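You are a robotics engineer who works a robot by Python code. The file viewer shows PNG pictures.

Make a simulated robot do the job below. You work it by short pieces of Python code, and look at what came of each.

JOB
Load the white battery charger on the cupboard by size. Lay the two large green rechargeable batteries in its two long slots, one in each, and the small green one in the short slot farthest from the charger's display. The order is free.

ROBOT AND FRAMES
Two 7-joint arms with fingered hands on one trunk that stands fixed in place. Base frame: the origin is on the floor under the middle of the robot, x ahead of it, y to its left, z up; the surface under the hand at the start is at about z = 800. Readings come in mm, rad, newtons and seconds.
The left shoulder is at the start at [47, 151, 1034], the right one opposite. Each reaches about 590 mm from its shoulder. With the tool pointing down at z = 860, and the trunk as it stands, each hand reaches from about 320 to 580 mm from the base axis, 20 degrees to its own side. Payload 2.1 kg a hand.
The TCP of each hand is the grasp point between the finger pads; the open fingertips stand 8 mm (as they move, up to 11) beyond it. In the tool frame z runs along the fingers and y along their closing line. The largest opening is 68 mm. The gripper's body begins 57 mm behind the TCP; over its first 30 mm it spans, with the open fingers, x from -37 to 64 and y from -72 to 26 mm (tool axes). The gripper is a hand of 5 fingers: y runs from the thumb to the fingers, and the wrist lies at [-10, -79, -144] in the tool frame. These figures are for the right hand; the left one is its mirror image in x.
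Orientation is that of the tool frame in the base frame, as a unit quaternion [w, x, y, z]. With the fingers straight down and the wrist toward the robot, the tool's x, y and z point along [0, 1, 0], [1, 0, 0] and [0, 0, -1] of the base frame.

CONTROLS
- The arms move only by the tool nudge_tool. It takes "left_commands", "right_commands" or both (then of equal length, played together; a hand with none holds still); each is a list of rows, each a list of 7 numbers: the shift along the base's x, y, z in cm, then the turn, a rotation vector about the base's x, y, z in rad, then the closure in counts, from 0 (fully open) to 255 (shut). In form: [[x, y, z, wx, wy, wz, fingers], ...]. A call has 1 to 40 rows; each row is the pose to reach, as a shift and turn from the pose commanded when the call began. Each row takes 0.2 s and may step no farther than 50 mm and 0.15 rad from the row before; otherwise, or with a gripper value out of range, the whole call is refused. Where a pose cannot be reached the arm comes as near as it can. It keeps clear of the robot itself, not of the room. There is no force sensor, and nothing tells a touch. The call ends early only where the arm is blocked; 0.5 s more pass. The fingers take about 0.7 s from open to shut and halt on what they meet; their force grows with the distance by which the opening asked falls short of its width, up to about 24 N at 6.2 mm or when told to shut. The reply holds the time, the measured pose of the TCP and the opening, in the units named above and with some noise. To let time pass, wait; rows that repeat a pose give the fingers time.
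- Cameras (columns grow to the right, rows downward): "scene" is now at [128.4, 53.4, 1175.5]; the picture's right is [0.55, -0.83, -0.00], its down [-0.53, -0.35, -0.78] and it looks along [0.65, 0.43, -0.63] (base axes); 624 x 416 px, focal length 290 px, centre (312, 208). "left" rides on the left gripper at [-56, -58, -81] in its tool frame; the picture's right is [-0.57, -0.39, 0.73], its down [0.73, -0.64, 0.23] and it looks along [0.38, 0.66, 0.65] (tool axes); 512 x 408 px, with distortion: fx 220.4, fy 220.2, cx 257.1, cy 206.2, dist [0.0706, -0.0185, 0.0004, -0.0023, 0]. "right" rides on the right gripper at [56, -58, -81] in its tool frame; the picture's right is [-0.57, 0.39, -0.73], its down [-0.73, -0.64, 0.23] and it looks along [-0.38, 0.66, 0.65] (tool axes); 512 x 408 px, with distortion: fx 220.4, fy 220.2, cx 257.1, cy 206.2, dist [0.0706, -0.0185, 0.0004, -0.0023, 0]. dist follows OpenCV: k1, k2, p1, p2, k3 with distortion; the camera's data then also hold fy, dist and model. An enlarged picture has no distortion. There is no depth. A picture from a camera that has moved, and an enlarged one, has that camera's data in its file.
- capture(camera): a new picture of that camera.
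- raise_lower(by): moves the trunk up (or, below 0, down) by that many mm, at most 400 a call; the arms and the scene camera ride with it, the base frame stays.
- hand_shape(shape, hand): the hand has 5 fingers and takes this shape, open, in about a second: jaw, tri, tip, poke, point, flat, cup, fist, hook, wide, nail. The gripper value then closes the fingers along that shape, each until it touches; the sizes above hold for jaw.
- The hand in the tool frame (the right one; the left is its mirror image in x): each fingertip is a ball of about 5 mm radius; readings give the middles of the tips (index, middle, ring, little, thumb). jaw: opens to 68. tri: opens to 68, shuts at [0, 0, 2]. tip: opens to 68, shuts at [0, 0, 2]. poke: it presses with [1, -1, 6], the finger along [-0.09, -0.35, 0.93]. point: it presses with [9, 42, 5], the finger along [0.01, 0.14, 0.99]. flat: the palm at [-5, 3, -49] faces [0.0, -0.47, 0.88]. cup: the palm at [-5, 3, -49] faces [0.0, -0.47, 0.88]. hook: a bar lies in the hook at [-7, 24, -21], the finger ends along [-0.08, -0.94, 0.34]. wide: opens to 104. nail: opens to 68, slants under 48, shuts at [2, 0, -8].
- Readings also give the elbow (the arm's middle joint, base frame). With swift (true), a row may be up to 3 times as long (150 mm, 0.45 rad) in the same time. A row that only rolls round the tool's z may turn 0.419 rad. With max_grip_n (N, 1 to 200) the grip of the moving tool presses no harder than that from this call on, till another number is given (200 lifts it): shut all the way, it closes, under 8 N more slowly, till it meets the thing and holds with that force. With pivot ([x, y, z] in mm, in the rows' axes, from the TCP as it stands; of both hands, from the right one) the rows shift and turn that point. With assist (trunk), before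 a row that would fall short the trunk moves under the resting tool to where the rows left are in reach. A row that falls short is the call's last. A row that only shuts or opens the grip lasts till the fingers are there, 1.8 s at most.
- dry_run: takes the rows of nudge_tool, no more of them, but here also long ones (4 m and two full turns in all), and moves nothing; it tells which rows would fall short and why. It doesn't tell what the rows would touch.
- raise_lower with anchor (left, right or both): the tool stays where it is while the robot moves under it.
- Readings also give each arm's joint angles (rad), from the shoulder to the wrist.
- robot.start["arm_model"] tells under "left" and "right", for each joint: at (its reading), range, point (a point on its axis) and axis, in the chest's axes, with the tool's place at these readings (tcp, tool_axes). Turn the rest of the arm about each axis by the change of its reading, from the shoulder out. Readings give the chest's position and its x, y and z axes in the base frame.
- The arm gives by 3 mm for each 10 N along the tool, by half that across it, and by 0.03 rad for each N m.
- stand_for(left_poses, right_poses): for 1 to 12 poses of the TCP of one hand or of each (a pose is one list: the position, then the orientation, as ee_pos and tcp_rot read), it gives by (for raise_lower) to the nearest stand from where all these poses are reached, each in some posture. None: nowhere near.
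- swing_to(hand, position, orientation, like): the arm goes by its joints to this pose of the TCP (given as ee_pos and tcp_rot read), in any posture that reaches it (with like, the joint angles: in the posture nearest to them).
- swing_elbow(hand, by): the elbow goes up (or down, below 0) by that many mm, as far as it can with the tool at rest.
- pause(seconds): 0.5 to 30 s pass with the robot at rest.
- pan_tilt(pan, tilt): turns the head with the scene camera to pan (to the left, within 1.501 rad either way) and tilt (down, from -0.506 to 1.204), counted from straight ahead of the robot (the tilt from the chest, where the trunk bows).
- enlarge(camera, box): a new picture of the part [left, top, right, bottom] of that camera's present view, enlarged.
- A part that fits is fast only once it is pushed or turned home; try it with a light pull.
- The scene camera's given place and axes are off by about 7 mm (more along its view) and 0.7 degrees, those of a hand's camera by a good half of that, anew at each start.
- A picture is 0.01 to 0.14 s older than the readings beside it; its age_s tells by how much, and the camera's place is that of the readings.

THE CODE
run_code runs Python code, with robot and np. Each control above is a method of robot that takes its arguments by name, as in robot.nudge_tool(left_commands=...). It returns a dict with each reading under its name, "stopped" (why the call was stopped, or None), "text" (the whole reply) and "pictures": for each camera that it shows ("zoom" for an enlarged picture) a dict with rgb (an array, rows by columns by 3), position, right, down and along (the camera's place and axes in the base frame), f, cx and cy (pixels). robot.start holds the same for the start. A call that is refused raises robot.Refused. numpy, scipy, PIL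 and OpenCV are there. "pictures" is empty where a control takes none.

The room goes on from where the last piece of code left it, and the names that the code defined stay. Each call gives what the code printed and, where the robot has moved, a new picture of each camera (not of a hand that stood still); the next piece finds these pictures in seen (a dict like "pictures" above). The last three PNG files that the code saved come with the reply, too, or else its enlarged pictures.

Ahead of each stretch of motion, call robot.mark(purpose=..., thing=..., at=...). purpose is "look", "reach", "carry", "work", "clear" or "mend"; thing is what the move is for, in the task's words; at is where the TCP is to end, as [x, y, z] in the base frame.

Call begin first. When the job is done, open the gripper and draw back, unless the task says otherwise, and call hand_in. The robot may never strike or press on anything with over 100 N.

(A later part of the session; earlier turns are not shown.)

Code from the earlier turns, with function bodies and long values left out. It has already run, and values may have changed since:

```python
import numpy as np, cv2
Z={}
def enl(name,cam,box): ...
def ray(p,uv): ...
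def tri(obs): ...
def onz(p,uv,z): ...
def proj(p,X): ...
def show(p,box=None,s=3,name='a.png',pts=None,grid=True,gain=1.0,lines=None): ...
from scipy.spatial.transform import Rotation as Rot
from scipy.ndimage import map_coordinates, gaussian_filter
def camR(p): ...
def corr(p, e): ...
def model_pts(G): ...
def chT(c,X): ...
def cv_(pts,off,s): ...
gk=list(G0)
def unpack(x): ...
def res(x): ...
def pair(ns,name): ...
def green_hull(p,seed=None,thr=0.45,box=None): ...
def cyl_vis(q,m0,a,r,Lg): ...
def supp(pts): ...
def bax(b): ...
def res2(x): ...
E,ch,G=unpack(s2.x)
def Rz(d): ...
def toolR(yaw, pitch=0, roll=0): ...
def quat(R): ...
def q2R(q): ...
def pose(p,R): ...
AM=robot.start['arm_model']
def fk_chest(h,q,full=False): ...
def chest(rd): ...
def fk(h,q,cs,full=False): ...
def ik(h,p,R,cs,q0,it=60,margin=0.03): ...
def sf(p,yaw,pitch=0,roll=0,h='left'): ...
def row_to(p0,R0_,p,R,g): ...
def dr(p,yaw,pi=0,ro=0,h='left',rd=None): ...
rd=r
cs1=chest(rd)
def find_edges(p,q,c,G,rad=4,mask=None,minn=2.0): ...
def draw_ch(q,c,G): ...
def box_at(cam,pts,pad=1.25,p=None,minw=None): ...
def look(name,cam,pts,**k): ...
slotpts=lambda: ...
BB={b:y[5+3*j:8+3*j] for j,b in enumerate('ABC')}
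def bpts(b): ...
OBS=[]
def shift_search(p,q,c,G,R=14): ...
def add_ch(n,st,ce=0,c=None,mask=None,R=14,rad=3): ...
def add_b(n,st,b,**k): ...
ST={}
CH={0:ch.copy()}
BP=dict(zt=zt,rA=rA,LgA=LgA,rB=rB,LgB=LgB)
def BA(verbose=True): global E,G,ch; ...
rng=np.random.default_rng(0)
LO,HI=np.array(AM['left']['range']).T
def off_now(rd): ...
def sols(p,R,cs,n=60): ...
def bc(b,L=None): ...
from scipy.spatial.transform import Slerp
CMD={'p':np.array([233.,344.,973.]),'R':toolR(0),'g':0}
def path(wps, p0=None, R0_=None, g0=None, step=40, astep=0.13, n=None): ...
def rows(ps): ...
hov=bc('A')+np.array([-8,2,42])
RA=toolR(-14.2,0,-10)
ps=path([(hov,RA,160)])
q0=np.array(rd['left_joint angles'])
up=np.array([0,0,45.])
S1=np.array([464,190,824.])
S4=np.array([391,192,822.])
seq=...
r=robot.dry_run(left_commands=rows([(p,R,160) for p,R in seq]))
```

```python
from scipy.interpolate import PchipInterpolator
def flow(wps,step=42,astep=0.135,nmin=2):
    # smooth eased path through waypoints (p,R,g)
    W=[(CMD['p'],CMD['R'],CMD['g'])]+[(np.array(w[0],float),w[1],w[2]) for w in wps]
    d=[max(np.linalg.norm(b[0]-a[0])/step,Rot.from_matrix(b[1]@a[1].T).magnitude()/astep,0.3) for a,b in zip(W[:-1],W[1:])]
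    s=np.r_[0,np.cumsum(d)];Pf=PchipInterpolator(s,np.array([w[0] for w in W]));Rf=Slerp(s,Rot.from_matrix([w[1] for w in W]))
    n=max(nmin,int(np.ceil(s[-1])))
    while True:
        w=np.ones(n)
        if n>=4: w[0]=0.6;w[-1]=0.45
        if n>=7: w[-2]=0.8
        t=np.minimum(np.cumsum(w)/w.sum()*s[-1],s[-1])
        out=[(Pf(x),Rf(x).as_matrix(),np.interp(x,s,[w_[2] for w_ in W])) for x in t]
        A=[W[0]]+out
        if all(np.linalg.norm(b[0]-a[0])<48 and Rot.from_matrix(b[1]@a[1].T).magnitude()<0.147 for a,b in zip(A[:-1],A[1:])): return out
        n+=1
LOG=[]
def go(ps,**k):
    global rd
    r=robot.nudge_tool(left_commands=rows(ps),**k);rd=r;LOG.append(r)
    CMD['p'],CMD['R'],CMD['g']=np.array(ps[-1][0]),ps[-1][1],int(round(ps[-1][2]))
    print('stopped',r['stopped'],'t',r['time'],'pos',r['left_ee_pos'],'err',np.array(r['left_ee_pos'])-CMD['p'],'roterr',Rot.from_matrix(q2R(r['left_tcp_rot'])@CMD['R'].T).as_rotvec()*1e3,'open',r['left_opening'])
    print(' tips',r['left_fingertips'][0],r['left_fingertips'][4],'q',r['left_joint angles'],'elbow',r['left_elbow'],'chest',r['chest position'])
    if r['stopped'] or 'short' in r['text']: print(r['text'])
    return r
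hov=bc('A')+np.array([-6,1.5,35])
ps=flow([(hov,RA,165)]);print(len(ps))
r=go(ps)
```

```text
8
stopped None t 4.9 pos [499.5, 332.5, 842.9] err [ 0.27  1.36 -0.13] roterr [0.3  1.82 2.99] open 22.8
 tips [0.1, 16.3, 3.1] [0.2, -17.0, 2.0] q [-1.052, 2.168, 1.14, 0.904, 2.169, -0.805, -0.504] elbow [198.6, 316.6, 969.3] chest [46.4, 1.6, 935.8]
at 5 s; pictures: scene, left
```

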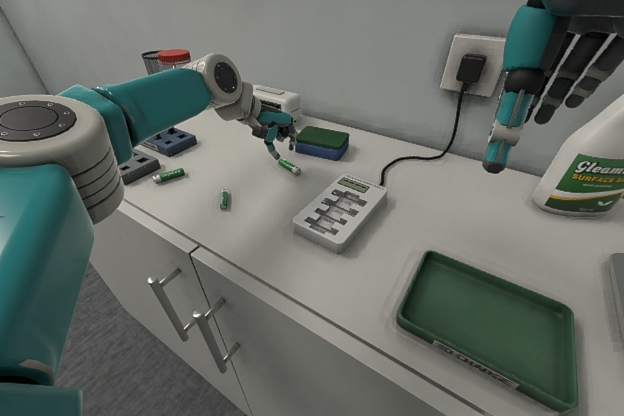

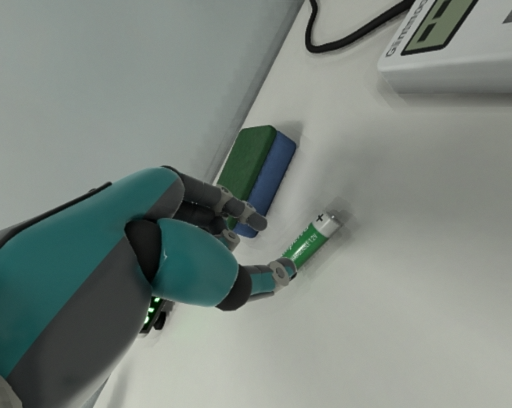

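```python
def tcp(r=None):
    r=r or rd;return np.array(r['left_ee_pos']),q2R(r['left_tcp_rot'])
def tips(r=None):
    r=r or rd;p,R=tcp(r);return np.array([p+R@np.array(r['left_fingertips'][i]) for i in (0,4)])
def circ(q,c,r):
    d=c-q['position'];d/=np.linalg.norm(d);e1=np.cross(d,[0,0,1.]);e1/=np.linalg.norm(e1);e2=np.cross(d,e1);ph=np.linspace(0,2*np.pi,33)
    return list(proj(q,c+r*(np.outer(np.cos(ph),e1)+np.outer(np.sin(ph),e2)))-0.5)
def cyl_lines(q,m0,a,r,L):
    a=a/np.linalg.norm(a);e1=np.cross(a,[0,0,1.]);e1/=np.linalg.norm(e1);e2=np.cross(a,e1);ph=np.linspace(0,2*np.pi,33);N=np.outer(np.cos(ph),e1)+np.outer(np.sin(ph),e2)
    w=q['position']-m0;wx,wy=w@e1,w@e2;ph0=np.arctan2(wy,wx);h=np.arccos(r/np.hypot(wx,wy));out=[list(proj(q,m0+r*N)-.5),list(proj(q,m0+a*L+r*N)-.5)]
    for s_ in(-h,h):
        n=np.cos(ph0+s_)*e1+np.sin(ph0+s_)*e2;out.append(list(proj(q,np.array([m0+r*n,m0+r*n+a*L]))-.5))
    return out
T=tips();print(T)
pts=np.r_[T+[0,0,25],T,bpts('A')]
look('lA2','left',pts,pad=1.2);look('sA2','scene',pts,pad=1.3)
for n,f in (('lA2','a.png'),('sA2','b.png')):
    q=corr(Z[n],E[n[0]]);show(Z[n],s=2,name=f,gain=1.2,lines=[circ(q,t,5) for t in T]+cyl_lines(q,np.r_[BB['A'][:2],BP['zt']+6.9],bax(BB['A']),6.9,48.8))
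```

```text
[[515.62 328.58 842.65]
 [483.63 336.67 838.01]]
at 5 s; pictures: a.png, b.png
```

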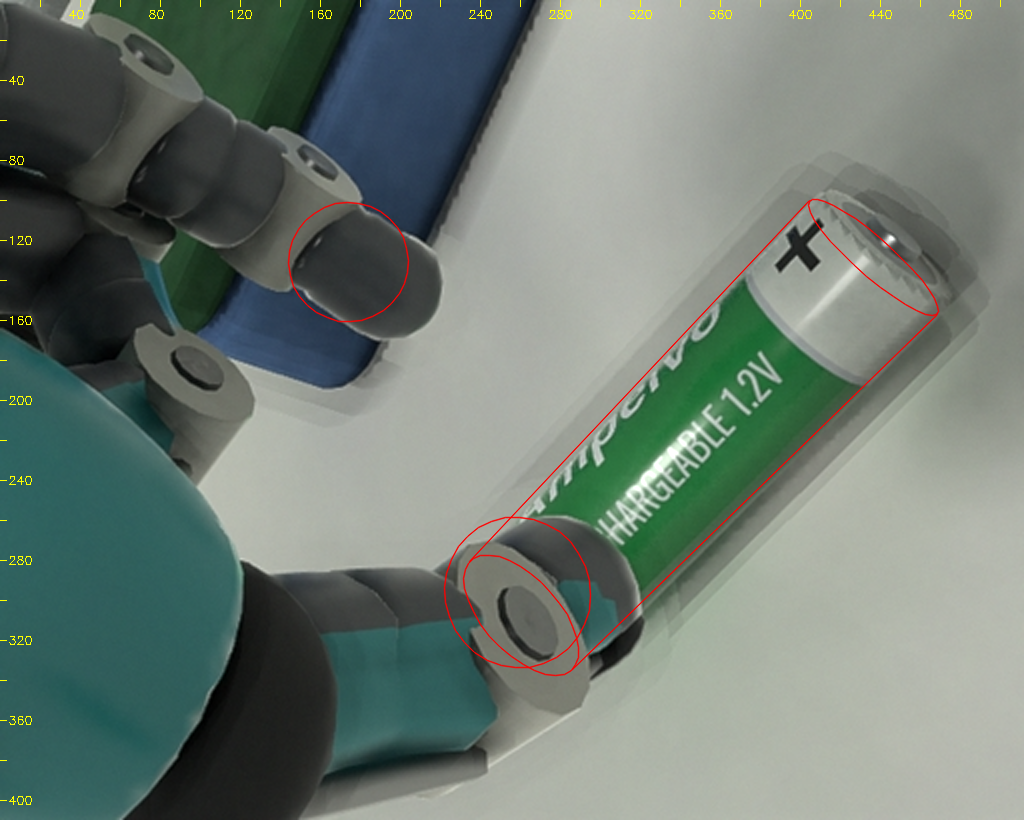

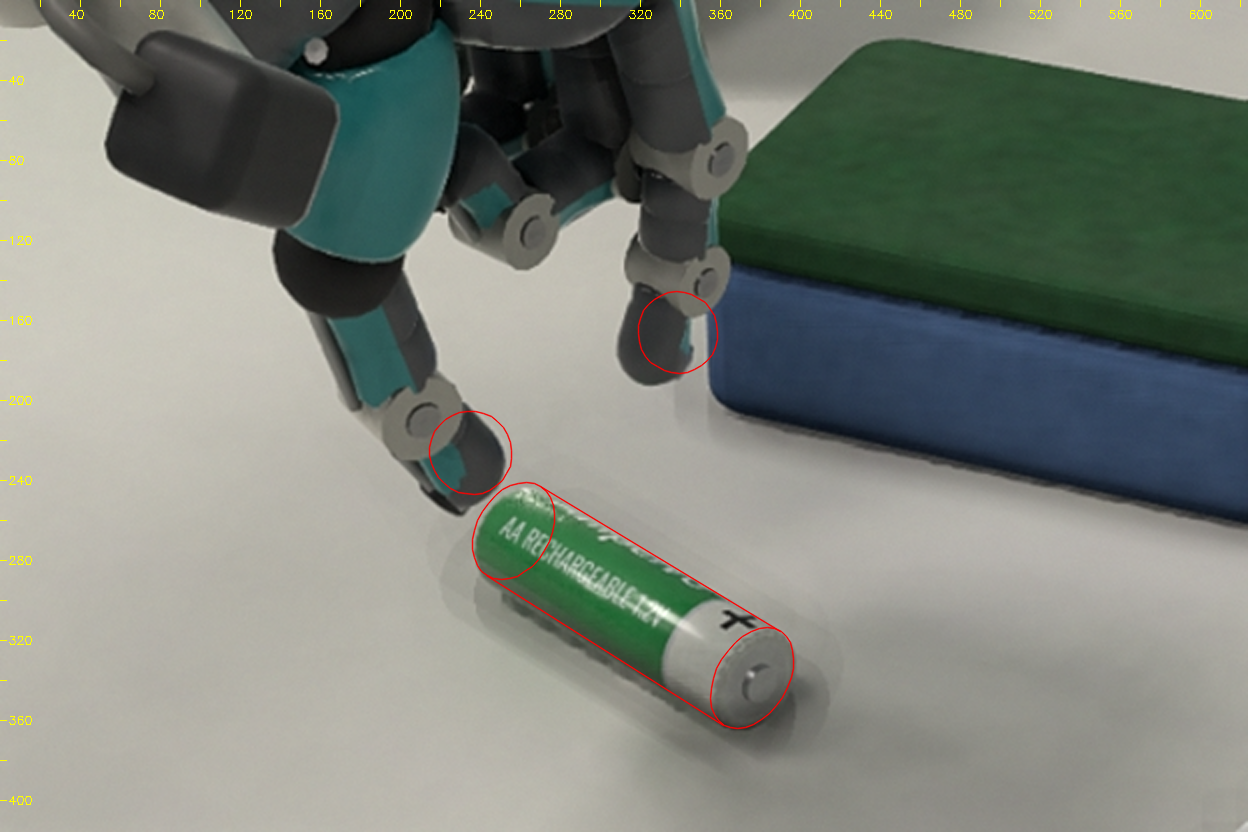

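```python
look('lT2','left',np.r_[T+[0,0,8],T-[0,0,10]],pad=1.5);look('sT2','scene',np.r_[T+[0,0,8],T-[0,0,10]],pad=1.3,minw=50)
look('rT2','right',np.r_[T+[0,0,8],T-[0,0,10]],pad=1.3,minw=60)
for n,f in (('lT2','a.png'),('sT2','b.png'),('rT2','c.png')):
    q=corr(Z[n],E[n[0]]);show(Z[n],s=2,name=f,gain=1.5,lines=[circ(q,t,5) for t in T]);print(n,proj(q,T),Z[n]['f'])
p,R=tcp()
for ob,t in (([('lA2',(193,141)),('sA2',(327,174))],T[0]),([('lA2',(283,293)),('sA2',(231,233))],T[1])):
    X,r_=tri([(corr(Z[n],E[n[0]]),uv) for n,uv in ob]);print(X,r_,X-t,R.T@(X-t))
```

```text
lT2 [[189.55  92.24]
 [306.18 320.06]] 1049.1
sT2 [[402.39 146.73]
 [219.59 252.8 ]] 3552.3
rT2 [[ 164.19 -592.29]
 [-242.24 -682.53]] 1944.2
[507.74 326.57 844.21] [0.3291397101783377, 0.3291397101782932] [-7.88 -2.    1.56] [-3.86 -6.79 -2.77]
[476.87 332.03 841.06] [0.3509819191561569, 0.35098191915629007] [-6.77 -4.64  3.06] [-6.14 -4.84 -3.94]
at 5 s; pictures: a.png, b.png, c.png
```

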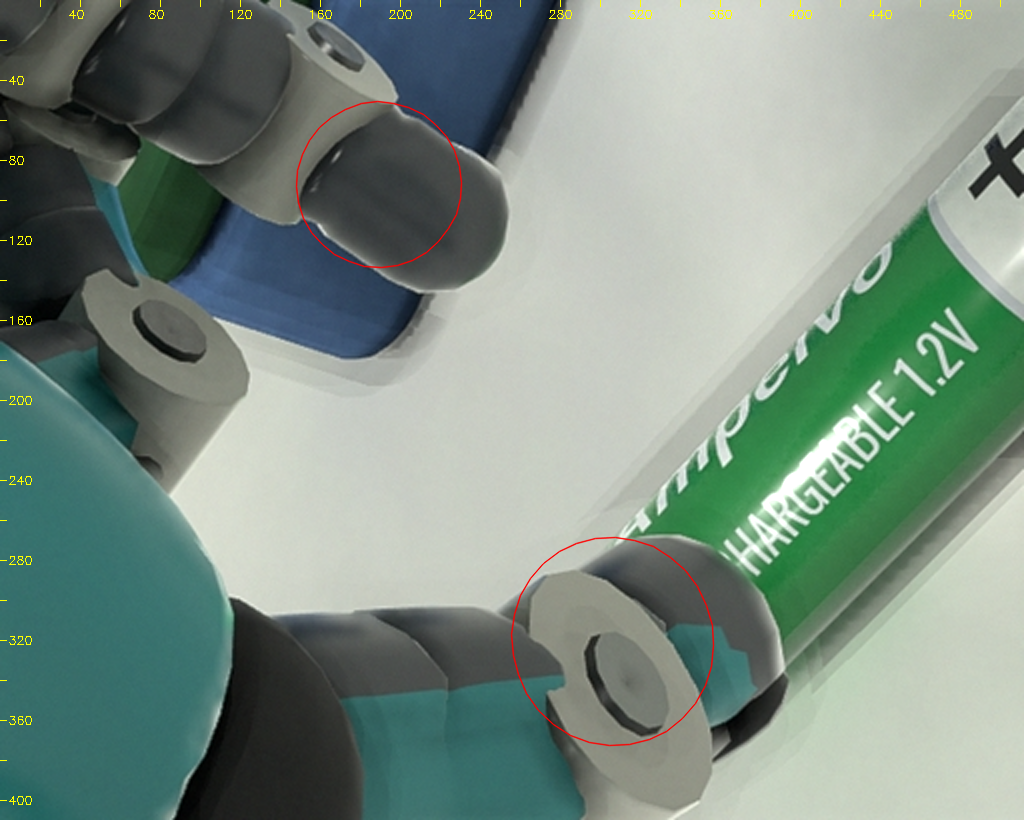

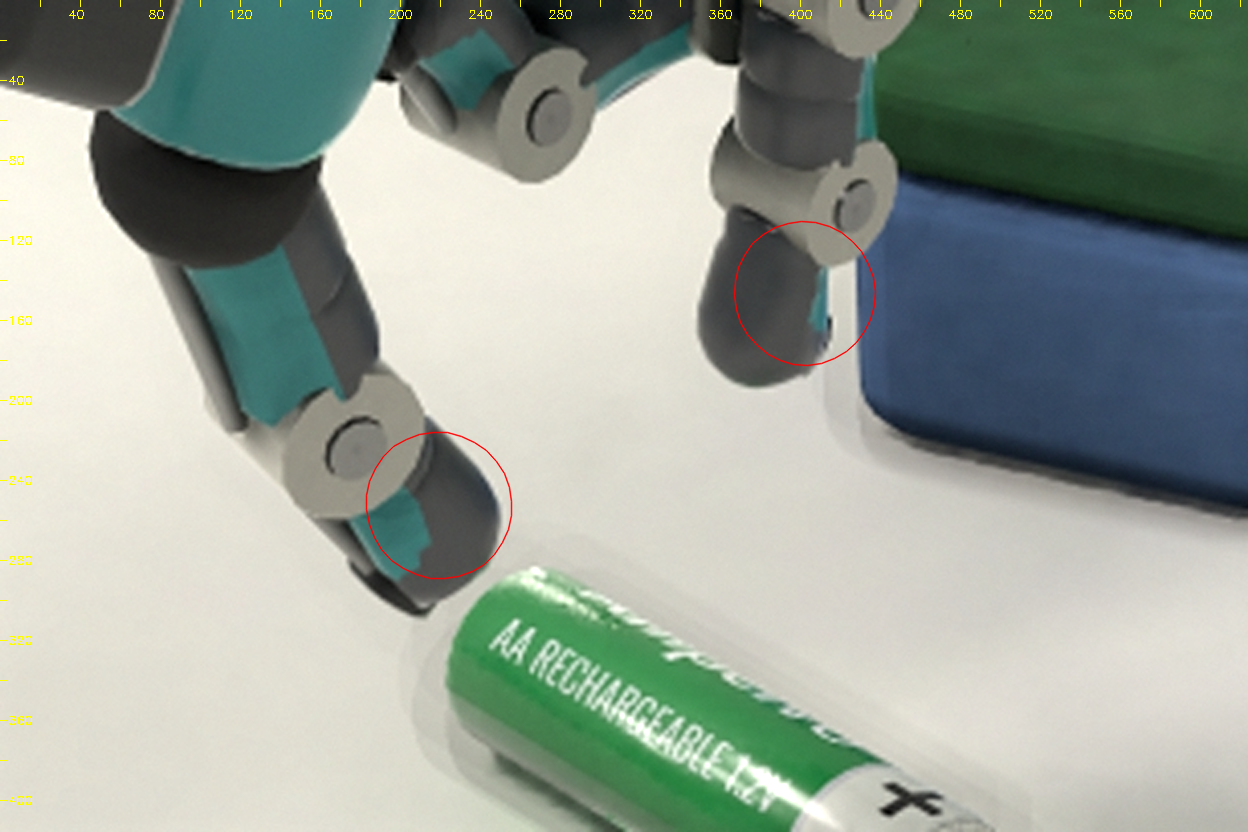

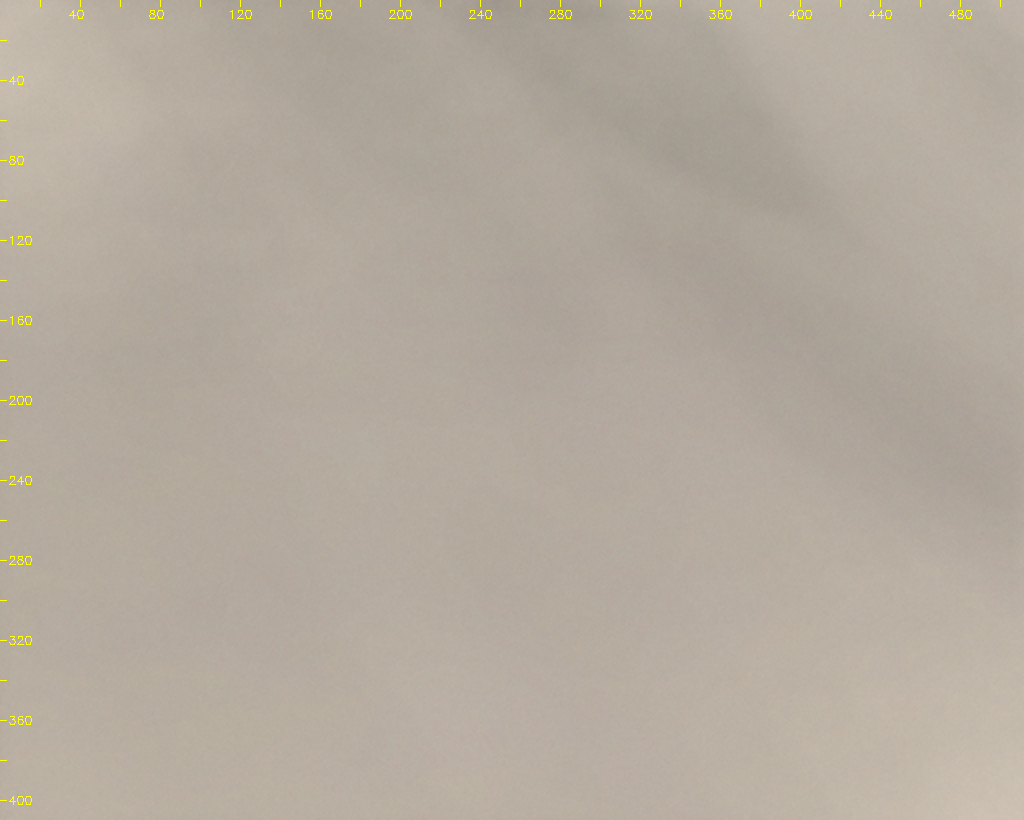

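```python
def camtool(r,pic):
    p,R=tcp(r);return R.T@(pic['position']-p),(R.T@camR(pic)).ravel()*1000
r1_={'left_ee_pos':[233.0,344.2,973.0],'left_tcp_rot':[0.0,0.707,0.707,-0.001]}
for r_,pic in ((robot.start,Z['lA']),(r1_,Z['lA1']),(rd,Z['lA2'])): print(*camtool(r_,pic))
print(Z['sA1']['position'],Z['sA2']['position'],Z['sA1']['along']*1e3,Z['sA2']['along']*1e3)
print(Z['rch1']['position'],Z['rT2']['position'],Z['rch1']['along']*1e3,Z['rT2']['along']*1e3)
print(rd['text'])
look('sch2','scene',slotpts(),pad=1.1);look('sC2','scene',bpts('C'));look('sB2','scene',bpts('B'))
look('lch2','left',chT(ch,np.array([[70,35,0],[20,35,0],[20,0,0],[70,0,0]])),pad=1.1)
for n,f in (('lch2','a.png'),):
    q=corr(Z[n],E[n[0]]);show(Z[n],s=2,name=f,lines=draw_ch(q,ch,G))
```

```text
[-54.9  -59.23 -80.13] [-566.73  732.5   377.19 -384.62 -640.07  665.11  728.62  231.86  644.48]
[-54.71 -59.01 -80.04] [-565.77  733.37  376.93 -388.03 -640.14  663.06  727.55  228.88  646.75]
[-55.01 -60.04 -79.69] [-565.33  733.93  376.49 -386.32 -638.85  665.3   728.81  230.68  644.69]
[ 148.3   53.1 1073.8] [ 149.7   53.  1073.3] [ 646.8  427.8 -631.4] [ 646.   427.9 -632.2]
[ 285.    99.4 1091.6] [ 284.8   99.5 1091.6] [ 663.  -378.5 -645.9] [ 663.4 -378.5 -645.4]
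time: 4.9
left_ee_pos: [499.5, 332.5, 842.9]
left_tcp_rot: [0.068, 0.785, 0.613, 0.053]
left_opening: 22.8
left_shape: tip
left_fingertips: [[0.1, 16.3, 3.1], [4.9, -3.4, -30.8], [16.8, -3.5, -35.8], [23.3, -5.9, -40.6], [0.2, -17.0, 2.0]]
left_joint angles: [-1.052, 2.168, 1.14, 0.904, 2.169, -0.805, -0.504]
left_elbow: [198.6, 316.6, 969.3]
right_ee_pos: [343.6, 44.4, 1010.0]
right_tcp_rot: [0.0, 0.707, 0.707, -0.002]
right_opening: 67.6
right_shape: jaw
right_fingertips: [[3.7, 38.6, 2.3], [-6.6, 38.6, 2.8], [-18.0, 38.3, 0.0], [-27.5, 36.9, -12.1], [-0.2, -39.2, 1.3]]
right_joint angles: [2.41, 0.112, -1.304, 1.438, -1.604, 1.836, -1.819]
right_elbow: [226.0, -149.5, 1071.6]
left joints allow a turn about the tool's z of: [0.175, -1.571]
trunk travel left (down, up): [-175.0, 729.0]
chest position: [46.4, 1.6, 935.8]
chest axes: [[0.9816, -0.0004, -0.1909], [0.0, 1.0, -0.0021], [0.1909, 0.002, 0.9816]]
head pan, tilt: [0.585, 0.679]
at 5 s; pictures: a.png
```

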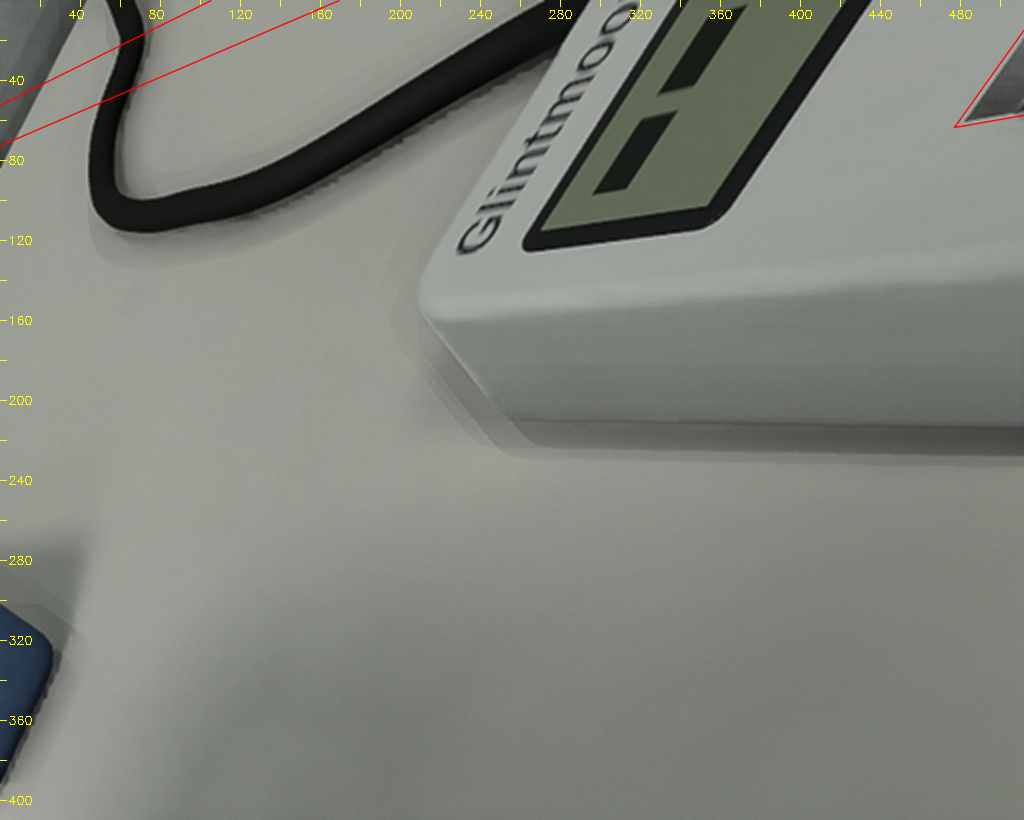

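```python
def rays(q,uv):
    uv=np.atleast_2d(uv);d=q['along']+np.outer((uv[:,0]-q['cx'])/q['f'],q['right'])+np.outer((uv[:,1]-q['cy'])/q['f'],q['down']);return d/np.linalg.norm(d,axis=1)[:,None]
def cyl_frame(q,m0,a,r):
    a=a/np.linalg.norm(a);w=q['position']-m0;w=w-a*(w@a);D=np.linalg.norm(w);e1=w/D;e2=np.cross(a,e1);return a,e1,e2,np.arccos(r/D)
def bat_curves(q,m0,a,r,Lg,spec):
    # spec rows: (kind,param): 0/1 silhouette at s; 2 green border at angle frac; 3 minus rim at angle frac
    a,e1,e2,h=cyl_frame(q,m0,a,r);k=spec[:,0];t=spec[:,1];out=[]
    for dlt in (0,1):
        s=np.where(k<2,t+dlt*0.5,np.where(k==2,Lg,0.25));ph=np.where(k==0,-h,np.where(k==1,h,(t+dlt*0.02)*h));rr=np.where(k==3,r-0.15,r)
        out.append(proj(q,m0+np.outer(s,a)+rr[:,None]*(np.outer(np.cos(ph),e1)+np.outer(np.sin(ph),e2))))
    T_=out[1]-out[0];T_/=np.linalg.norm(T_,axis=1)[:,None];return out[0],np.stack([-T_[:,1],T_[:,0]],1)
def bat_edges(p,q,m0,a,r,Lg,srange0,srange1,ring=(-.8,.8),minus=None,rad=10):
    spec=[(0,s) for s in srange0]+[(1,s) for s in srange1]
    if ring: spec+=[(2,t) for t in np.linspace(*ring,9)]
    if minus: spec+=[(3,t) for t in np.linspace(*minus,7)]
    spec=np.array(spec,float);M,N=bat_curves(q,m0,a,r,Lg,spec);im=gaussian_filter(p['rgb'].astype(np.float32),(0.8,0.8,0))
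    g=(im[...,1]-0.5*(im[...,0]+im[...,2]))/(im.sum(2)/3+15);inside=proj(q,m0+a*np.clip(np.where(spec[:,0]<2,spec[:,1],Lg/2),0,Lg)[:,None]);ss=np.arange(-rad,rad+.01,.25);keep=[];pts=[]
    for j,(m,n) in enumerate(zip(M,N)):
        if not(5<m[0]<g.shape[1]-5 and 5<m[1]<g.shape[0]-5): continue
        if (m-inside[j])@n<0:n=-n
        t=np.array([n[1],-n[0]]);P_=m+ss[:,None,None]*n+np.linspace(-2,2,5)[None,:,None]*t-.5
        pr=map_coordinates(g,[P_[...,1],P_[...,0]],order=1).mean(1);top=np.percentile(pr,85)
        if top<0.2 or pr[-1]>0.12: continue
        thr=pr[-6:].mean()+0.3*(top-pr[-6:].mean());k=np.nonzero(pr>thr)[0][-1]
        if k>=len(ss)-1: continue
        keep.append(j);pts.append(m+n*(ss[k]+.25*(pr[k]-thr)/(pr[k]-pr[k+1])))
    return spec[keep],np.array(pts)
def bat_res(q,m0,a,r,Lg,spec,pts):
    M,N=bat_curves(q,m0,a,r,Lg,spec);return ((pts-M)*N).sum(1)
def bpose(b):
    k='B' if b[0]=='C' else 'A';r=BP['r'+k];return np.r_[BB[b][:2],BP['zt']+r],bax(BB[b]),r,BP['Lg'+k]
def add_be(n,st,b,s0=None,s1=None,ring=(-.8,.8),minus=None,rad=10,f=None):
    q=corr(Z[n],E[n[0]]);m0,a,r,Lg=bpose(b);d=np.arange(2,Lg-1,3.)
    if minus=='auto': minus=(-.8,.8) if (q['position']-m0)@a>0 else None
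    spec,pts=bat_edges(Z[n],q,m0,a,r,Lg,d if s0 is None else s0,d if s1 is None else s1,ring,minus,rad)
    OBS[:]=[o for o in OBS if not(o['n']==n and o.get('b')==b)]
    OBS.append(dict(n=n,cam=n[0],st=st,kind='be',b=b,spec=spec,pts=pts))
    if f: show(Z[n],s=2,name=f,pts=pts-.5)
    return len(pts)
TO=np.zeros((2,3))
def BA(verbose=True):
    global E,G,ch,TO
    sts=sorted({o['st'] for o in OBS});bs=sorted({o['b'] for o in OBS if 'b' in o});ces=sorted(CH)
    parts=[('E',k,np.array(E[k])) for k in 'slr']+[('ST',k,ST.get(k,np.zeros(6))) for k in sts]+[('CH',k,np.array(CH[k])[[0,1,3]]) for k in ces]+[('zc',0,np.array([CH[0][2]]))]+[('G',k,np.array([G[k]])) for k in gk]+[('BP',k,np.array([BP[k]])) for k in BP]+[('BB',k,np.array(BB[k])) for k in bs]+[('TO',0,TO.ravel())]
    idx={};i=0
    for a,k,v in parts: idx[a,k]=slice(i,i+len(v));i+=len(v)
    x0=np.concatenate([v for _,_,v in parts]);cache={}
    rob=lambda r:r/np.sqrt(np.sqrt(1+(r/1.5)**2))
    def deps(o):
        d=[('E',o['cam']),('ST',o['st'])]
        if 'b' in o: d+=[('BB',o['b'])]+[('BP',k) for k in BP]
        elif o['kind']=='tip': d+=[('TO',0)]
        else: d+=[('CH',o['ce']),('zc',0)]+[('G',k) for k in gk]
        return np.concatenate([np.arange(len(x0))[idx[k]] for k in d])
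    DP=[deps(o) for o in OBS]
    def one(o,x):
        g=lambda a,k:x[idx[a,k]];q=corr(Z[o['n']],g('E',o['cam'])+g('ST',o['st']))
        if 'b' in o:
            bb=g('BB',o['b']);k='B' if o['b'][0]=='C' else 'A';rr=g('BP','r'+k)[0];m0=np.array([bb[0],bb[1],g('BP','zt')[0]+rr]);Lg=g('BP','Lg'+k)[0]
            if o['kind']=='hull': return (supp(cyl_vis(q,m0,bax(bb),rr,Lg))-o['h'])/2.0
            return bat_res(q,m0,bax(bb),rr,Lg,o['spec'],o['pts'])/1.0
        if o['kind']=='tip':
            X=o['X']+o['R']@g('TO',0).reshape(2,3)[o['i']];return (proj(q,X)[0]-o['uv'])*((X-q['position'])@q['along'])/q['f']/o.get('sd',0.5)
        P=model_pts({k:g('G',k)[0] for k in gk});c=g('CH',o['ce']);c=[c[0],c[1],g('zc',0)[0],c[2]]
        if o['kind']=='pt':
            ks=list(o['ob']);return ((proj(q,chT(c,np.array([P[k] for k in ks])))-np.array([o['ob'][k] for k in ks]))/1.2).ravel()
        A=proj(q,chT(c,np.array([P[e[0]] for e in o['e']])));B=proj(q,chT(c,np.array([P[e[1]] for e in o['e']])));M=np.array([e[2] for e in o['e']])
        t=B-A;t/=np.linalg.norm(t,axis=1)[:,None];return (t[:,0]*(M-A)[:,1]-t[:,1]*(M-A)[:,0])/0.6
    W=np.zeros(len(x0));W[idx['E','s']]=1/np.array([3.5,3.5,5.5,7,7,7]);W[idx['E','l']]=W[idx['E','r']]=1/np.array([2,2,3,4,4,4]);W[idx['TO',0]]=1/0.8
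    for k in sts: W[idx['ST',k]]=1/np.array([.2,.2,.2,.8,.8,.8])
    x=x0.copy()
    for it in range(6):
        Hh=np.diag(W**2)+1e-9*np.eye(len(x));gr=W**2*x
        for o,d in zip(OBS,DP):
            r0=one(o,x);w=1/(1+(r0/2)**2);J=np.zeros((len(r0),len(d)))
            for j,i in enumerate(d):
                xx=x.copy();xx[i]+=1e-4;J[:,j]=(one(o,xx)-r0)/1e-4
            if it==0: w=np.sqrt(w)
            Hh[np.ix_(d,d)]+=J.T@(J*w[:,None]);gr[d]+=J.T@(w*r0)
        x-=np.linalg.solve(Hh,gr)
    g=lambda a,k:x[idx[a,k]].copy();sd=np.sqrt(np.diag(np.linalg.inv(Hh)))
    E={k:g('E',k) for k in 'slr'};G={k:float(g('G',k)[0]) for k in gk};TO=g('TO',0).reshape(2,3)
    for k in sts: ST[k]=g('ST',k)
    for k in ces: c=g('CH',k);CH[k]=np.array([c[0],c[1],g('zc',0)[0],c[2]])
    ch=CH[ces[-1]]
    for k in BP: BP[k]=float(g('BP',k)[0])
    for k in bs: BB[k]=g('BB',k)
    if verbose:
        print('E',E,'sd l',sd[idx['E','l']],'TO',TO.ravel());print('CH',{k:(v[:3],round(float(np.degrees(v[3])),2)) for k,v in CH.items()},sd[idx['CH',ces[-1]]],sd[idx['zc',0]])
        print({k:round(v,2) for k,v in G.items()});print({k:round(v,2) for k,v in BP.items()},sd[idx['BP','zt']])
        for k in bs: print(k,BB[k][:2],round(np.degrees(BB[k][2]),1),sd[idx['BB',k]])
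        print({o['n']+o['kind'][0]:round(float(np.sqrt(np.mean(one(o,x)**2))),1) for o in OBS});print({k:round(float(np.abs(v/np.array([.2,.2,.2,.8,.8,.8])).max()),1) for k,v in ST.items()})
for o in [o for o in OBS if o['kind']=='hull']: add_be(o['n'],o['st'],o['b'],minus='auto',rad=6)
add_ch('sch2','s2');add_be('sC2','s2','C',minus='auto',rad=6);add_be('sB2','s2','B',minus='auto',rad=6)
print(add_be('lA2','l2','A',np.arange(14,37,2.),np.arange(14,37,2.),f='a.png'))
def add_tip(n,st,i,uv,r=None,sd=0.5):
    r=r or rd;OBS.append(dict(n=n,cam=n[0],st=st,kind='tip',i=i,uv=np.array(uv,float),X=tips(r)[i],R=tcp(r)[1],sd=sd))
BA()
add_tip('lT2','l2',0,(217,108));add_tip('lT2','l2',1,(340,317));add_tip('sT2','s2',0,(381,161));add_tip('sT2','s2',1,(214,265))
BA()
```

```text
sch2 shift 0 0 edges 86
21
E {'s': array([ 2.56, -6.78, -5.55, -5.12,  8.72, -2.91]), 'l': array([ 1.09,  1.62, -1.61, -3.98, -0.43, -2.33]), 'r': array([ 0.62, -0.59,  5.53, -9.48,  0.64, -0.24])} sd l [1.39 1.4  1.37 1.94 1.17 1.83] TO [0. 0. 0. 0. 0. 0.]
CH {0: (array([439.44, 190.59, 822.09]), -1.73)} [1.54 1.31 0.  ] [1.55]
{'u1': 26.49, 'u3': -24.48, 'u4': -47.47, 'wA': 15.1, 'wB': 11.42, 'LA': 54.89, 'LB': 48.89, 'vB': 0.0, 'c0': 11.96, 'c1': -12.0, 'co1': 5.8, 'co4': 5.81, 'dc': 6.16, 'dA': 9.76, 'dB': 9.78}
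{'zt': 799.64, 'rA': 6.76, 'LgA': 38.96, 'rB': 5.0, 'LgB': -3321.12} [1.57]
A [513.38 353.86] -104.0 [1.66 1.48 0.  ]
B [391.93 474.48] 158.1 [1.68 1.47 0.  ]
C [2784.32 2665.99] 43.7 [4651.82 4364.7     0.02]
{'s3p': 0.4, 'l5p': 0.4, 'r2p': 0.6, 'l2p': 0.8, 'r1p': 1.0, 'sch1e': 0.2, 'lch1e': 0.1, 'rch1e': 0.2, 's3e': 0.2, 'l2e': 0.2, 'r1e': 0.3, 'sAb': 0.5, 'lAb': 0.8, 'sBb': 1.3, 'lBb': 0.8, 'sCb': 12.6, 'lCb': 12.2, 'sA1b': 0.6, 'sB1b': 0.8, 'sC1b': 9.4, 'lA1b': 0.5, 'lB1b': 0.3, 'lC1b': 9.8, 'sch2e': 0.1, 'sC2b': 9.7, 'sB2b': 0.3, 'lA2b': 1.0}
{'l0': 1.2, 'l1': 1.2, 'r0': 0.9, 'r1': 1.3, 's0': 0.5, 's1': 0.4, 'l2': 0.4, 's2': 0.2}
E {'s': array([ 1.76, -8.45, -5.79, -5.22, 10.79, -1.22]), 'l': array([-1.08,  1.66, -1.43, -2.14,  0.23, -0.62]), 'r': array([  1.4 ,  -1.69,   4.74, -11.09,   1.11,   1.71])} sd l [0.63 0.65 1.1  1.52 1.09 1.52] TO [ 0.34 -0.97  0.24 -0.77  0.52  0.16]
CH {0: (array([440.35, 191.05, 823.24]), -1.88)} [1.12 0.75 0.  ] [0.92]
{'u1': 26.51, 'u3': -24.5, 'u4': -47.51, 'wA': 15.11, 'wB': 11.43, 'LA': 54.94, 'LB': 48.94, 'vB': 0.0, 'c0': 11.97, 'c1': -12.01, 'co1': 5.8, 'co4': 5.81, 'dc': 6.17, 'dA': 9.76, 'dB': 9.79}
{'zt': 800.72, 'rA': 6.77, 'LgA': 39.0, 'rB': 5.07, 'LgB': -69.02} [0.93]
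A [514.83 354.3 ] -104.2 [1.1  0.93 0.  ]
B [393.58 475.37] 157.9 [0.97 0.94 0.  ]
C [437.04 416.92] 43.3 [15746.16 14852.86     0.01]
{'s3p': 0.4, 'l5p': 0.4, 'r2p': 0.6, 'l2p': 0.8, 'r1p': 1.0, 'sch1e': 0.2, 'lch1e': 0.1, 'rch1e': 0.2, 's3e': 0.2, 'l2e': 0.2, 'r1e': 0.3, 'sAb': 0.5, 'lAb': 0.8, 'sBb': 1.3, 'lBb': 0.8, 'sCb': 4.5, 'lCb': 4.3, 'sA1b': 0.6, 'sB1b': 0.8, 'sC1b': 3.3, 'lA1b': 0.5, 'lB1b': 0.3, 'lC1b': 3.3, 'sch2e': 0.1, 'sC2b': 3.5, 'sB2b': 0.3, 'lA2b': 0.9, 'lT2t': 0.6, 'sT2t': 0.1}
{'l0': 1.2, 'l1': 1.2, 'r0': 1.0, 'r1': 1.4, 's0': 0.4, 's1': 0.4, 'l2': 0.6, 's2': 0.2}
at 5 s; pictures: a.png
```

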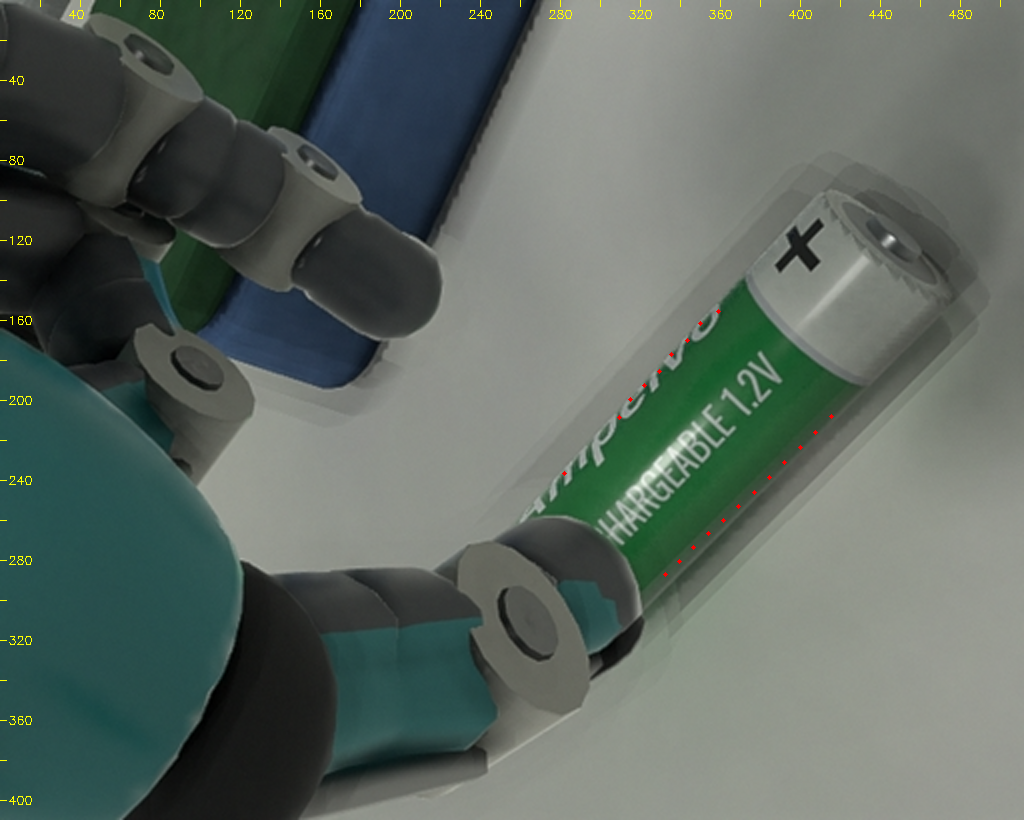

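```python
def hull_pts(hull,q,m0,a,r,Lg,s0,s1,ring=(-.8,.8),minus=None,rad=25):
    spec=[(0,s) for s in s0]+[(1,s) for s in s1]
    if ring: spec+=[(2,t) for t in np.linspace(*ring,7)]
    if minus: spec+=[(3,t) for t in np.linspace(*minus,7)]
    spec=np.array(spec,float);M,N=bat_curves(q,m0,a,r,Lg,spec);A=hull;B=np.roll(hull,-1,0);keep=[];pts=[]
    for j,(m,n) in enumerate(zip(M,N)):
        D=B-A;den=n[0]*D[:,1]-n[1]*D[:,0];den[np.abs(den)<1e-9]=1e-9;W_=A-m
        s=(W_[:,0]*D[:,1]-W_[:,1]*D[:,0])/den;u=(W_[:,0]*n[1]-W_[:,1]*n[0])/den;ok=(u>=0)&(u<=1)&(np.abs(s)<rad)
        if ok.any(): keep.append(j);pts.append(m+n*s[ok][np.argmin(np.abs(s[ok]))])
    return spec[keep],np.array(pts)
def ring_pts(p,q,m0,a,r,Lg,ring=(-.8,.8),rad=20,kind=2):
    spec=np.array([(kind,t) for t in np.linspace(*ring,9)]);M,N=bat_curves(q,m0,a,r,Lg,spec);im=gaussian_filter(p['rgb'].astype(np.float32),(0.8,0.8,0))
    g=(im[...,1]-0.5*(im[...,0]+im[...,2]))/(im.sum(2)/3+15);d=np.diff(proj(q,np.array([m0+a*(Lg-5),m0+a*Lg])),axis=0)[0]*(1 if kind==2 else -1);ss=np.arange(-rad,rad,.25);keep=[];pts=[]
    for j,(m,n) in enumerate(zip(M,N)):
        if n@d<0:n=-n
        P_=m+ss[:,None]*n-.5;pr=map_coordinates(g,[P_[:,1],P_[:,0]],order=1);top=np.percentile(pr,90)
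        if top<0.2 or pr[-1]>0.12: continue
        k=np.nonzero(pr>0.4*top)[0][-1];keep.append(j);pts.append(m+n*ss[k])
    return spec[keep],np.array(pts).reshape(-1,2)
def close_pts(n,m0,a,r,Lg,s0,s1,ring=(-.8,.8),minus=None,rad=25,f=None,**k):
    q=corr(Z[n],E[n[0]]);hl=green_hull(Z[n],seed=proj(q,m0+a*Lg*0.75)[0],**k)
    L=[hull_pts(hl,q,m0,a,r,Lg,s0,s1,None,None,rad)]
    if ring: L.append(ring_pts(Z[n],q,m0,a,r,Lg,ring,rad))
    if minus: L.append(ring_pts(Z[n],q,m0,a,r,Lg,minus,rad,3))
    spec=np.concatenate([l[0] for l in L]);pts=np.concatenate([l[1] for l in L])
    if f: show(Z[n],s=2,name=f,pts=pts-.5,gain=1.2)
    return spec,pts
def add_be(n,st,b,s0,s1,**k):
    spec,pts=close_pts(n,*bpose(b),s0,s1,**k);OBS[:]=[o for o in OBS if not(o['n']==n and o.get('b')==b)]
    OBS.append(dict(n=n,cam=n[0],st=st,kind='be',b=b,spec=spec,pts=pts))
far=[(o['n'],o['st'],o['b']) for o in OBS if o['kind']=='be' and o['n']!='lA2']
OBS[:]=[o for o in OBS if o['kind']!='be']
for n,st,b in far: add_b(n,st,b)
BB['C']=np.array([363,345,np.radians(43.7)]);BP['LgB']=34.1;BP['rB']=5.0
add_be('lA2','l2','A',np.arange(14,37,3.),np.arange(14,37,3.),f='a.png')
BA()
print(bc('A'))
```

```text
E {'s': array([ 0.94, -8.13, -6.94, -5.53, 12.28,  1.68]), 'l': array([-1.25,  2.08, -2.08, -0.24,  1.7 ,  1.41]), 'r': array([  1.36,  -0.71,   3.86, -13.4 ,   0.46,   3.4 ])} sd l [0.62 0.63 1.01 1.23 0.97 1.13] TO [ 0.45 -0.95  0.36 -0.61  0.45  0.24]
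CH {0: (array([438.78, 190.35, 823.9 ]), -2.06)} [0.81 0.64 0.  ] [0.82]
{'u1': 26.45, 'u3': -24.46, 'u4': -47.42, 'wA': 15.08, 'wB': 11.41, 'LA': 54.87, 'LB': 48.89, 'vB': -0.0, 'c0': 11.95, 'c1': -12.01, 'co1': 5.78, 'co4': 5.8, 'dc': 6.16, 'dA': 9.75, 'dB': 9.75}
{'zt': 801.77, 'rA': 6.77, 'LgA': 38.28, 'rB': 4.95, 'LgB': 34.23} [0.84]
A [513.41 353.17] -104.4 [0.92 0.69 0.  ]
B [392.34 474.37] 158.4 [0.92 0.81 0.  ]
C [361.36 344.77] 43.4 [0.82 0.71 0.  ]
{'s3p': 0.4, 'l5p': 0.4, 'r2p': 0.6, 'l2p': 0.8, 'r1p': 1.0, 'sch1e': 0.2, 'lch1e': 0.1, 'rch1e': 0.2, 's3e': 0.2, 'l2e': 0.3, 'r1e': 0.3, 'sch2e': 0.2, 'lT2t': 0.2, 'sT2t': 0.3, 'sAh': 1.6, 'lAh': 0.5, 'sBh': 0.8, 'lBh': 0.6, 'sCh': 0.4, 'lCh': 0.9, 'sA1h': 1.7, 'sB1h': 0.6, 'sC1h': 0.4, 'lA1h': 0.5, 'lB1h': 0.6, 'lC1h': 0.6, 'sC2h': 0.4, 'sB2h': 0.5, 'lA2b': 0.4}
{'l0': 0.6, 'l1': 0.6, 'r0': 0.8, 'r1': 1.3, 's0': 0.3, 's1': 0.3, 'l2': 1.0, 's2': 0.2}
[507.17 328.8  808.82]
at 5 s; pictures: a.png
```

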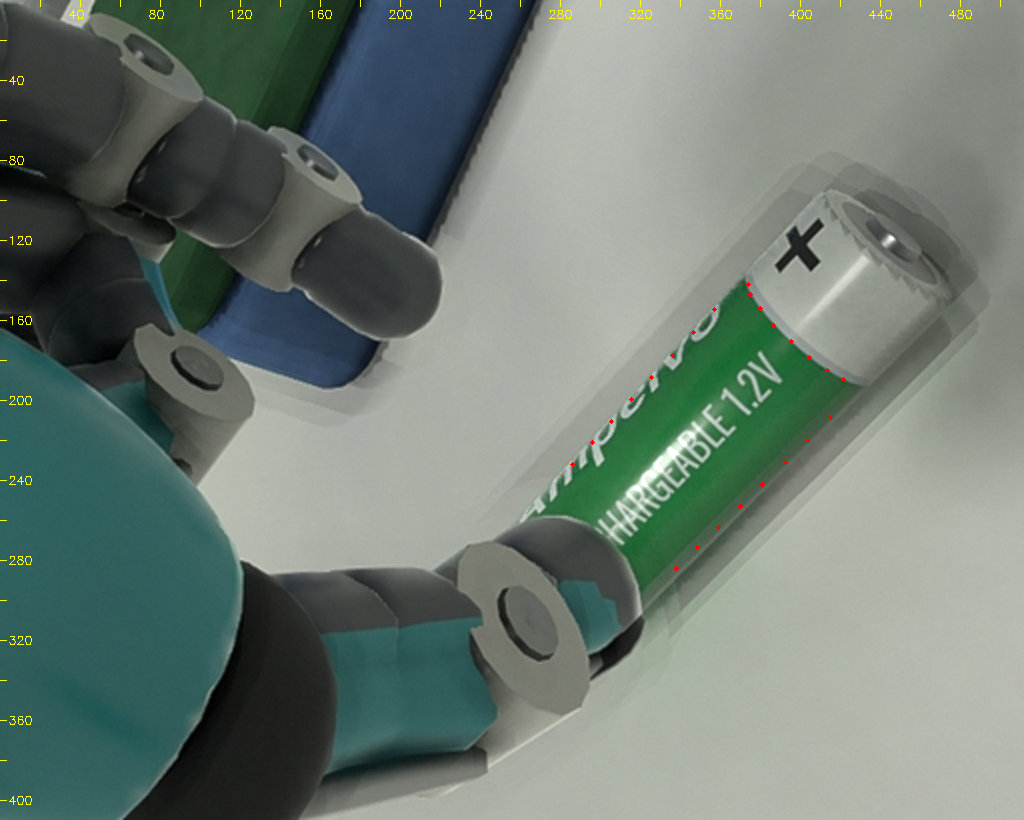

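```python
CT=np.array([-54.9,-59.4,-80.0])
def anchor(w=1.0):
    p,R=tcp();CMD['p']=CMD['p']+w*(p-CMD['p']);CMD['R']=Rot.from_rotvec(w*Rot.from_matrix(R@CMD['R'].T).as_rotvec()).as_matrix()@CMD['R']
anchor(0.8)
m0,a,r_,Lg=bpose('A');X=m0+a*26.0
RA=toolR(np.degrees(BB['A'][2])+90,0,-10)
pg=X-RA@np.array([0.1,-0.5,4.9]);print(pg)
robot.mark(purpose='reach',thing='large green rechargeable battery',at=[float(v) for v in pg])
ps=flow([(pg-RA[:,2]*12,RA,165),(pg,RA,165)],step=12)+[(pg,RA,255)]
print(len(ps));r=go(ps,max_grip_n=12)
def pics(tag,pts,cams=('left','scene'),pad=1.2,files='abc',lines=None,gain=1.25,**k):
    for cam,f in zip(cams,files):
        n=cam[0]+tag;look(n,cam,pts,pad=pad,**k);q=corr(Z[n],E[n[0]]);show(Z[n],s=2,name=f+'.png',gain=gain,lines=lines(q) if lines else None)
T=tips()
pics('A3',np.r_[T+[0,0,12],bpts('A')],lines=lambda q:[circ(q,t,5) for t in T]+cyl_lines(q,m0,a,7.1,49.2))
```

```text
[506.58 327.97 813.45]
4
stopped None t 7.2 pos [506.4, 327.6, 813.0] err [-0.18 -0.37 -0.45] roterr [-2.12 -0.71 -2.47] open 7.5
 tips [-0.5, 8.0, 3.2] [-0.2, -10.0, 1.7] q [-1.157, 2.213, 1.143, 0.841, 2.251, -0.738, -0.583] elbow [208.7, 315.5, 958.6] chest [46.2, 1.3, 935.8]
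at 7 s; pictures: scene, left, a.png, b.png
```

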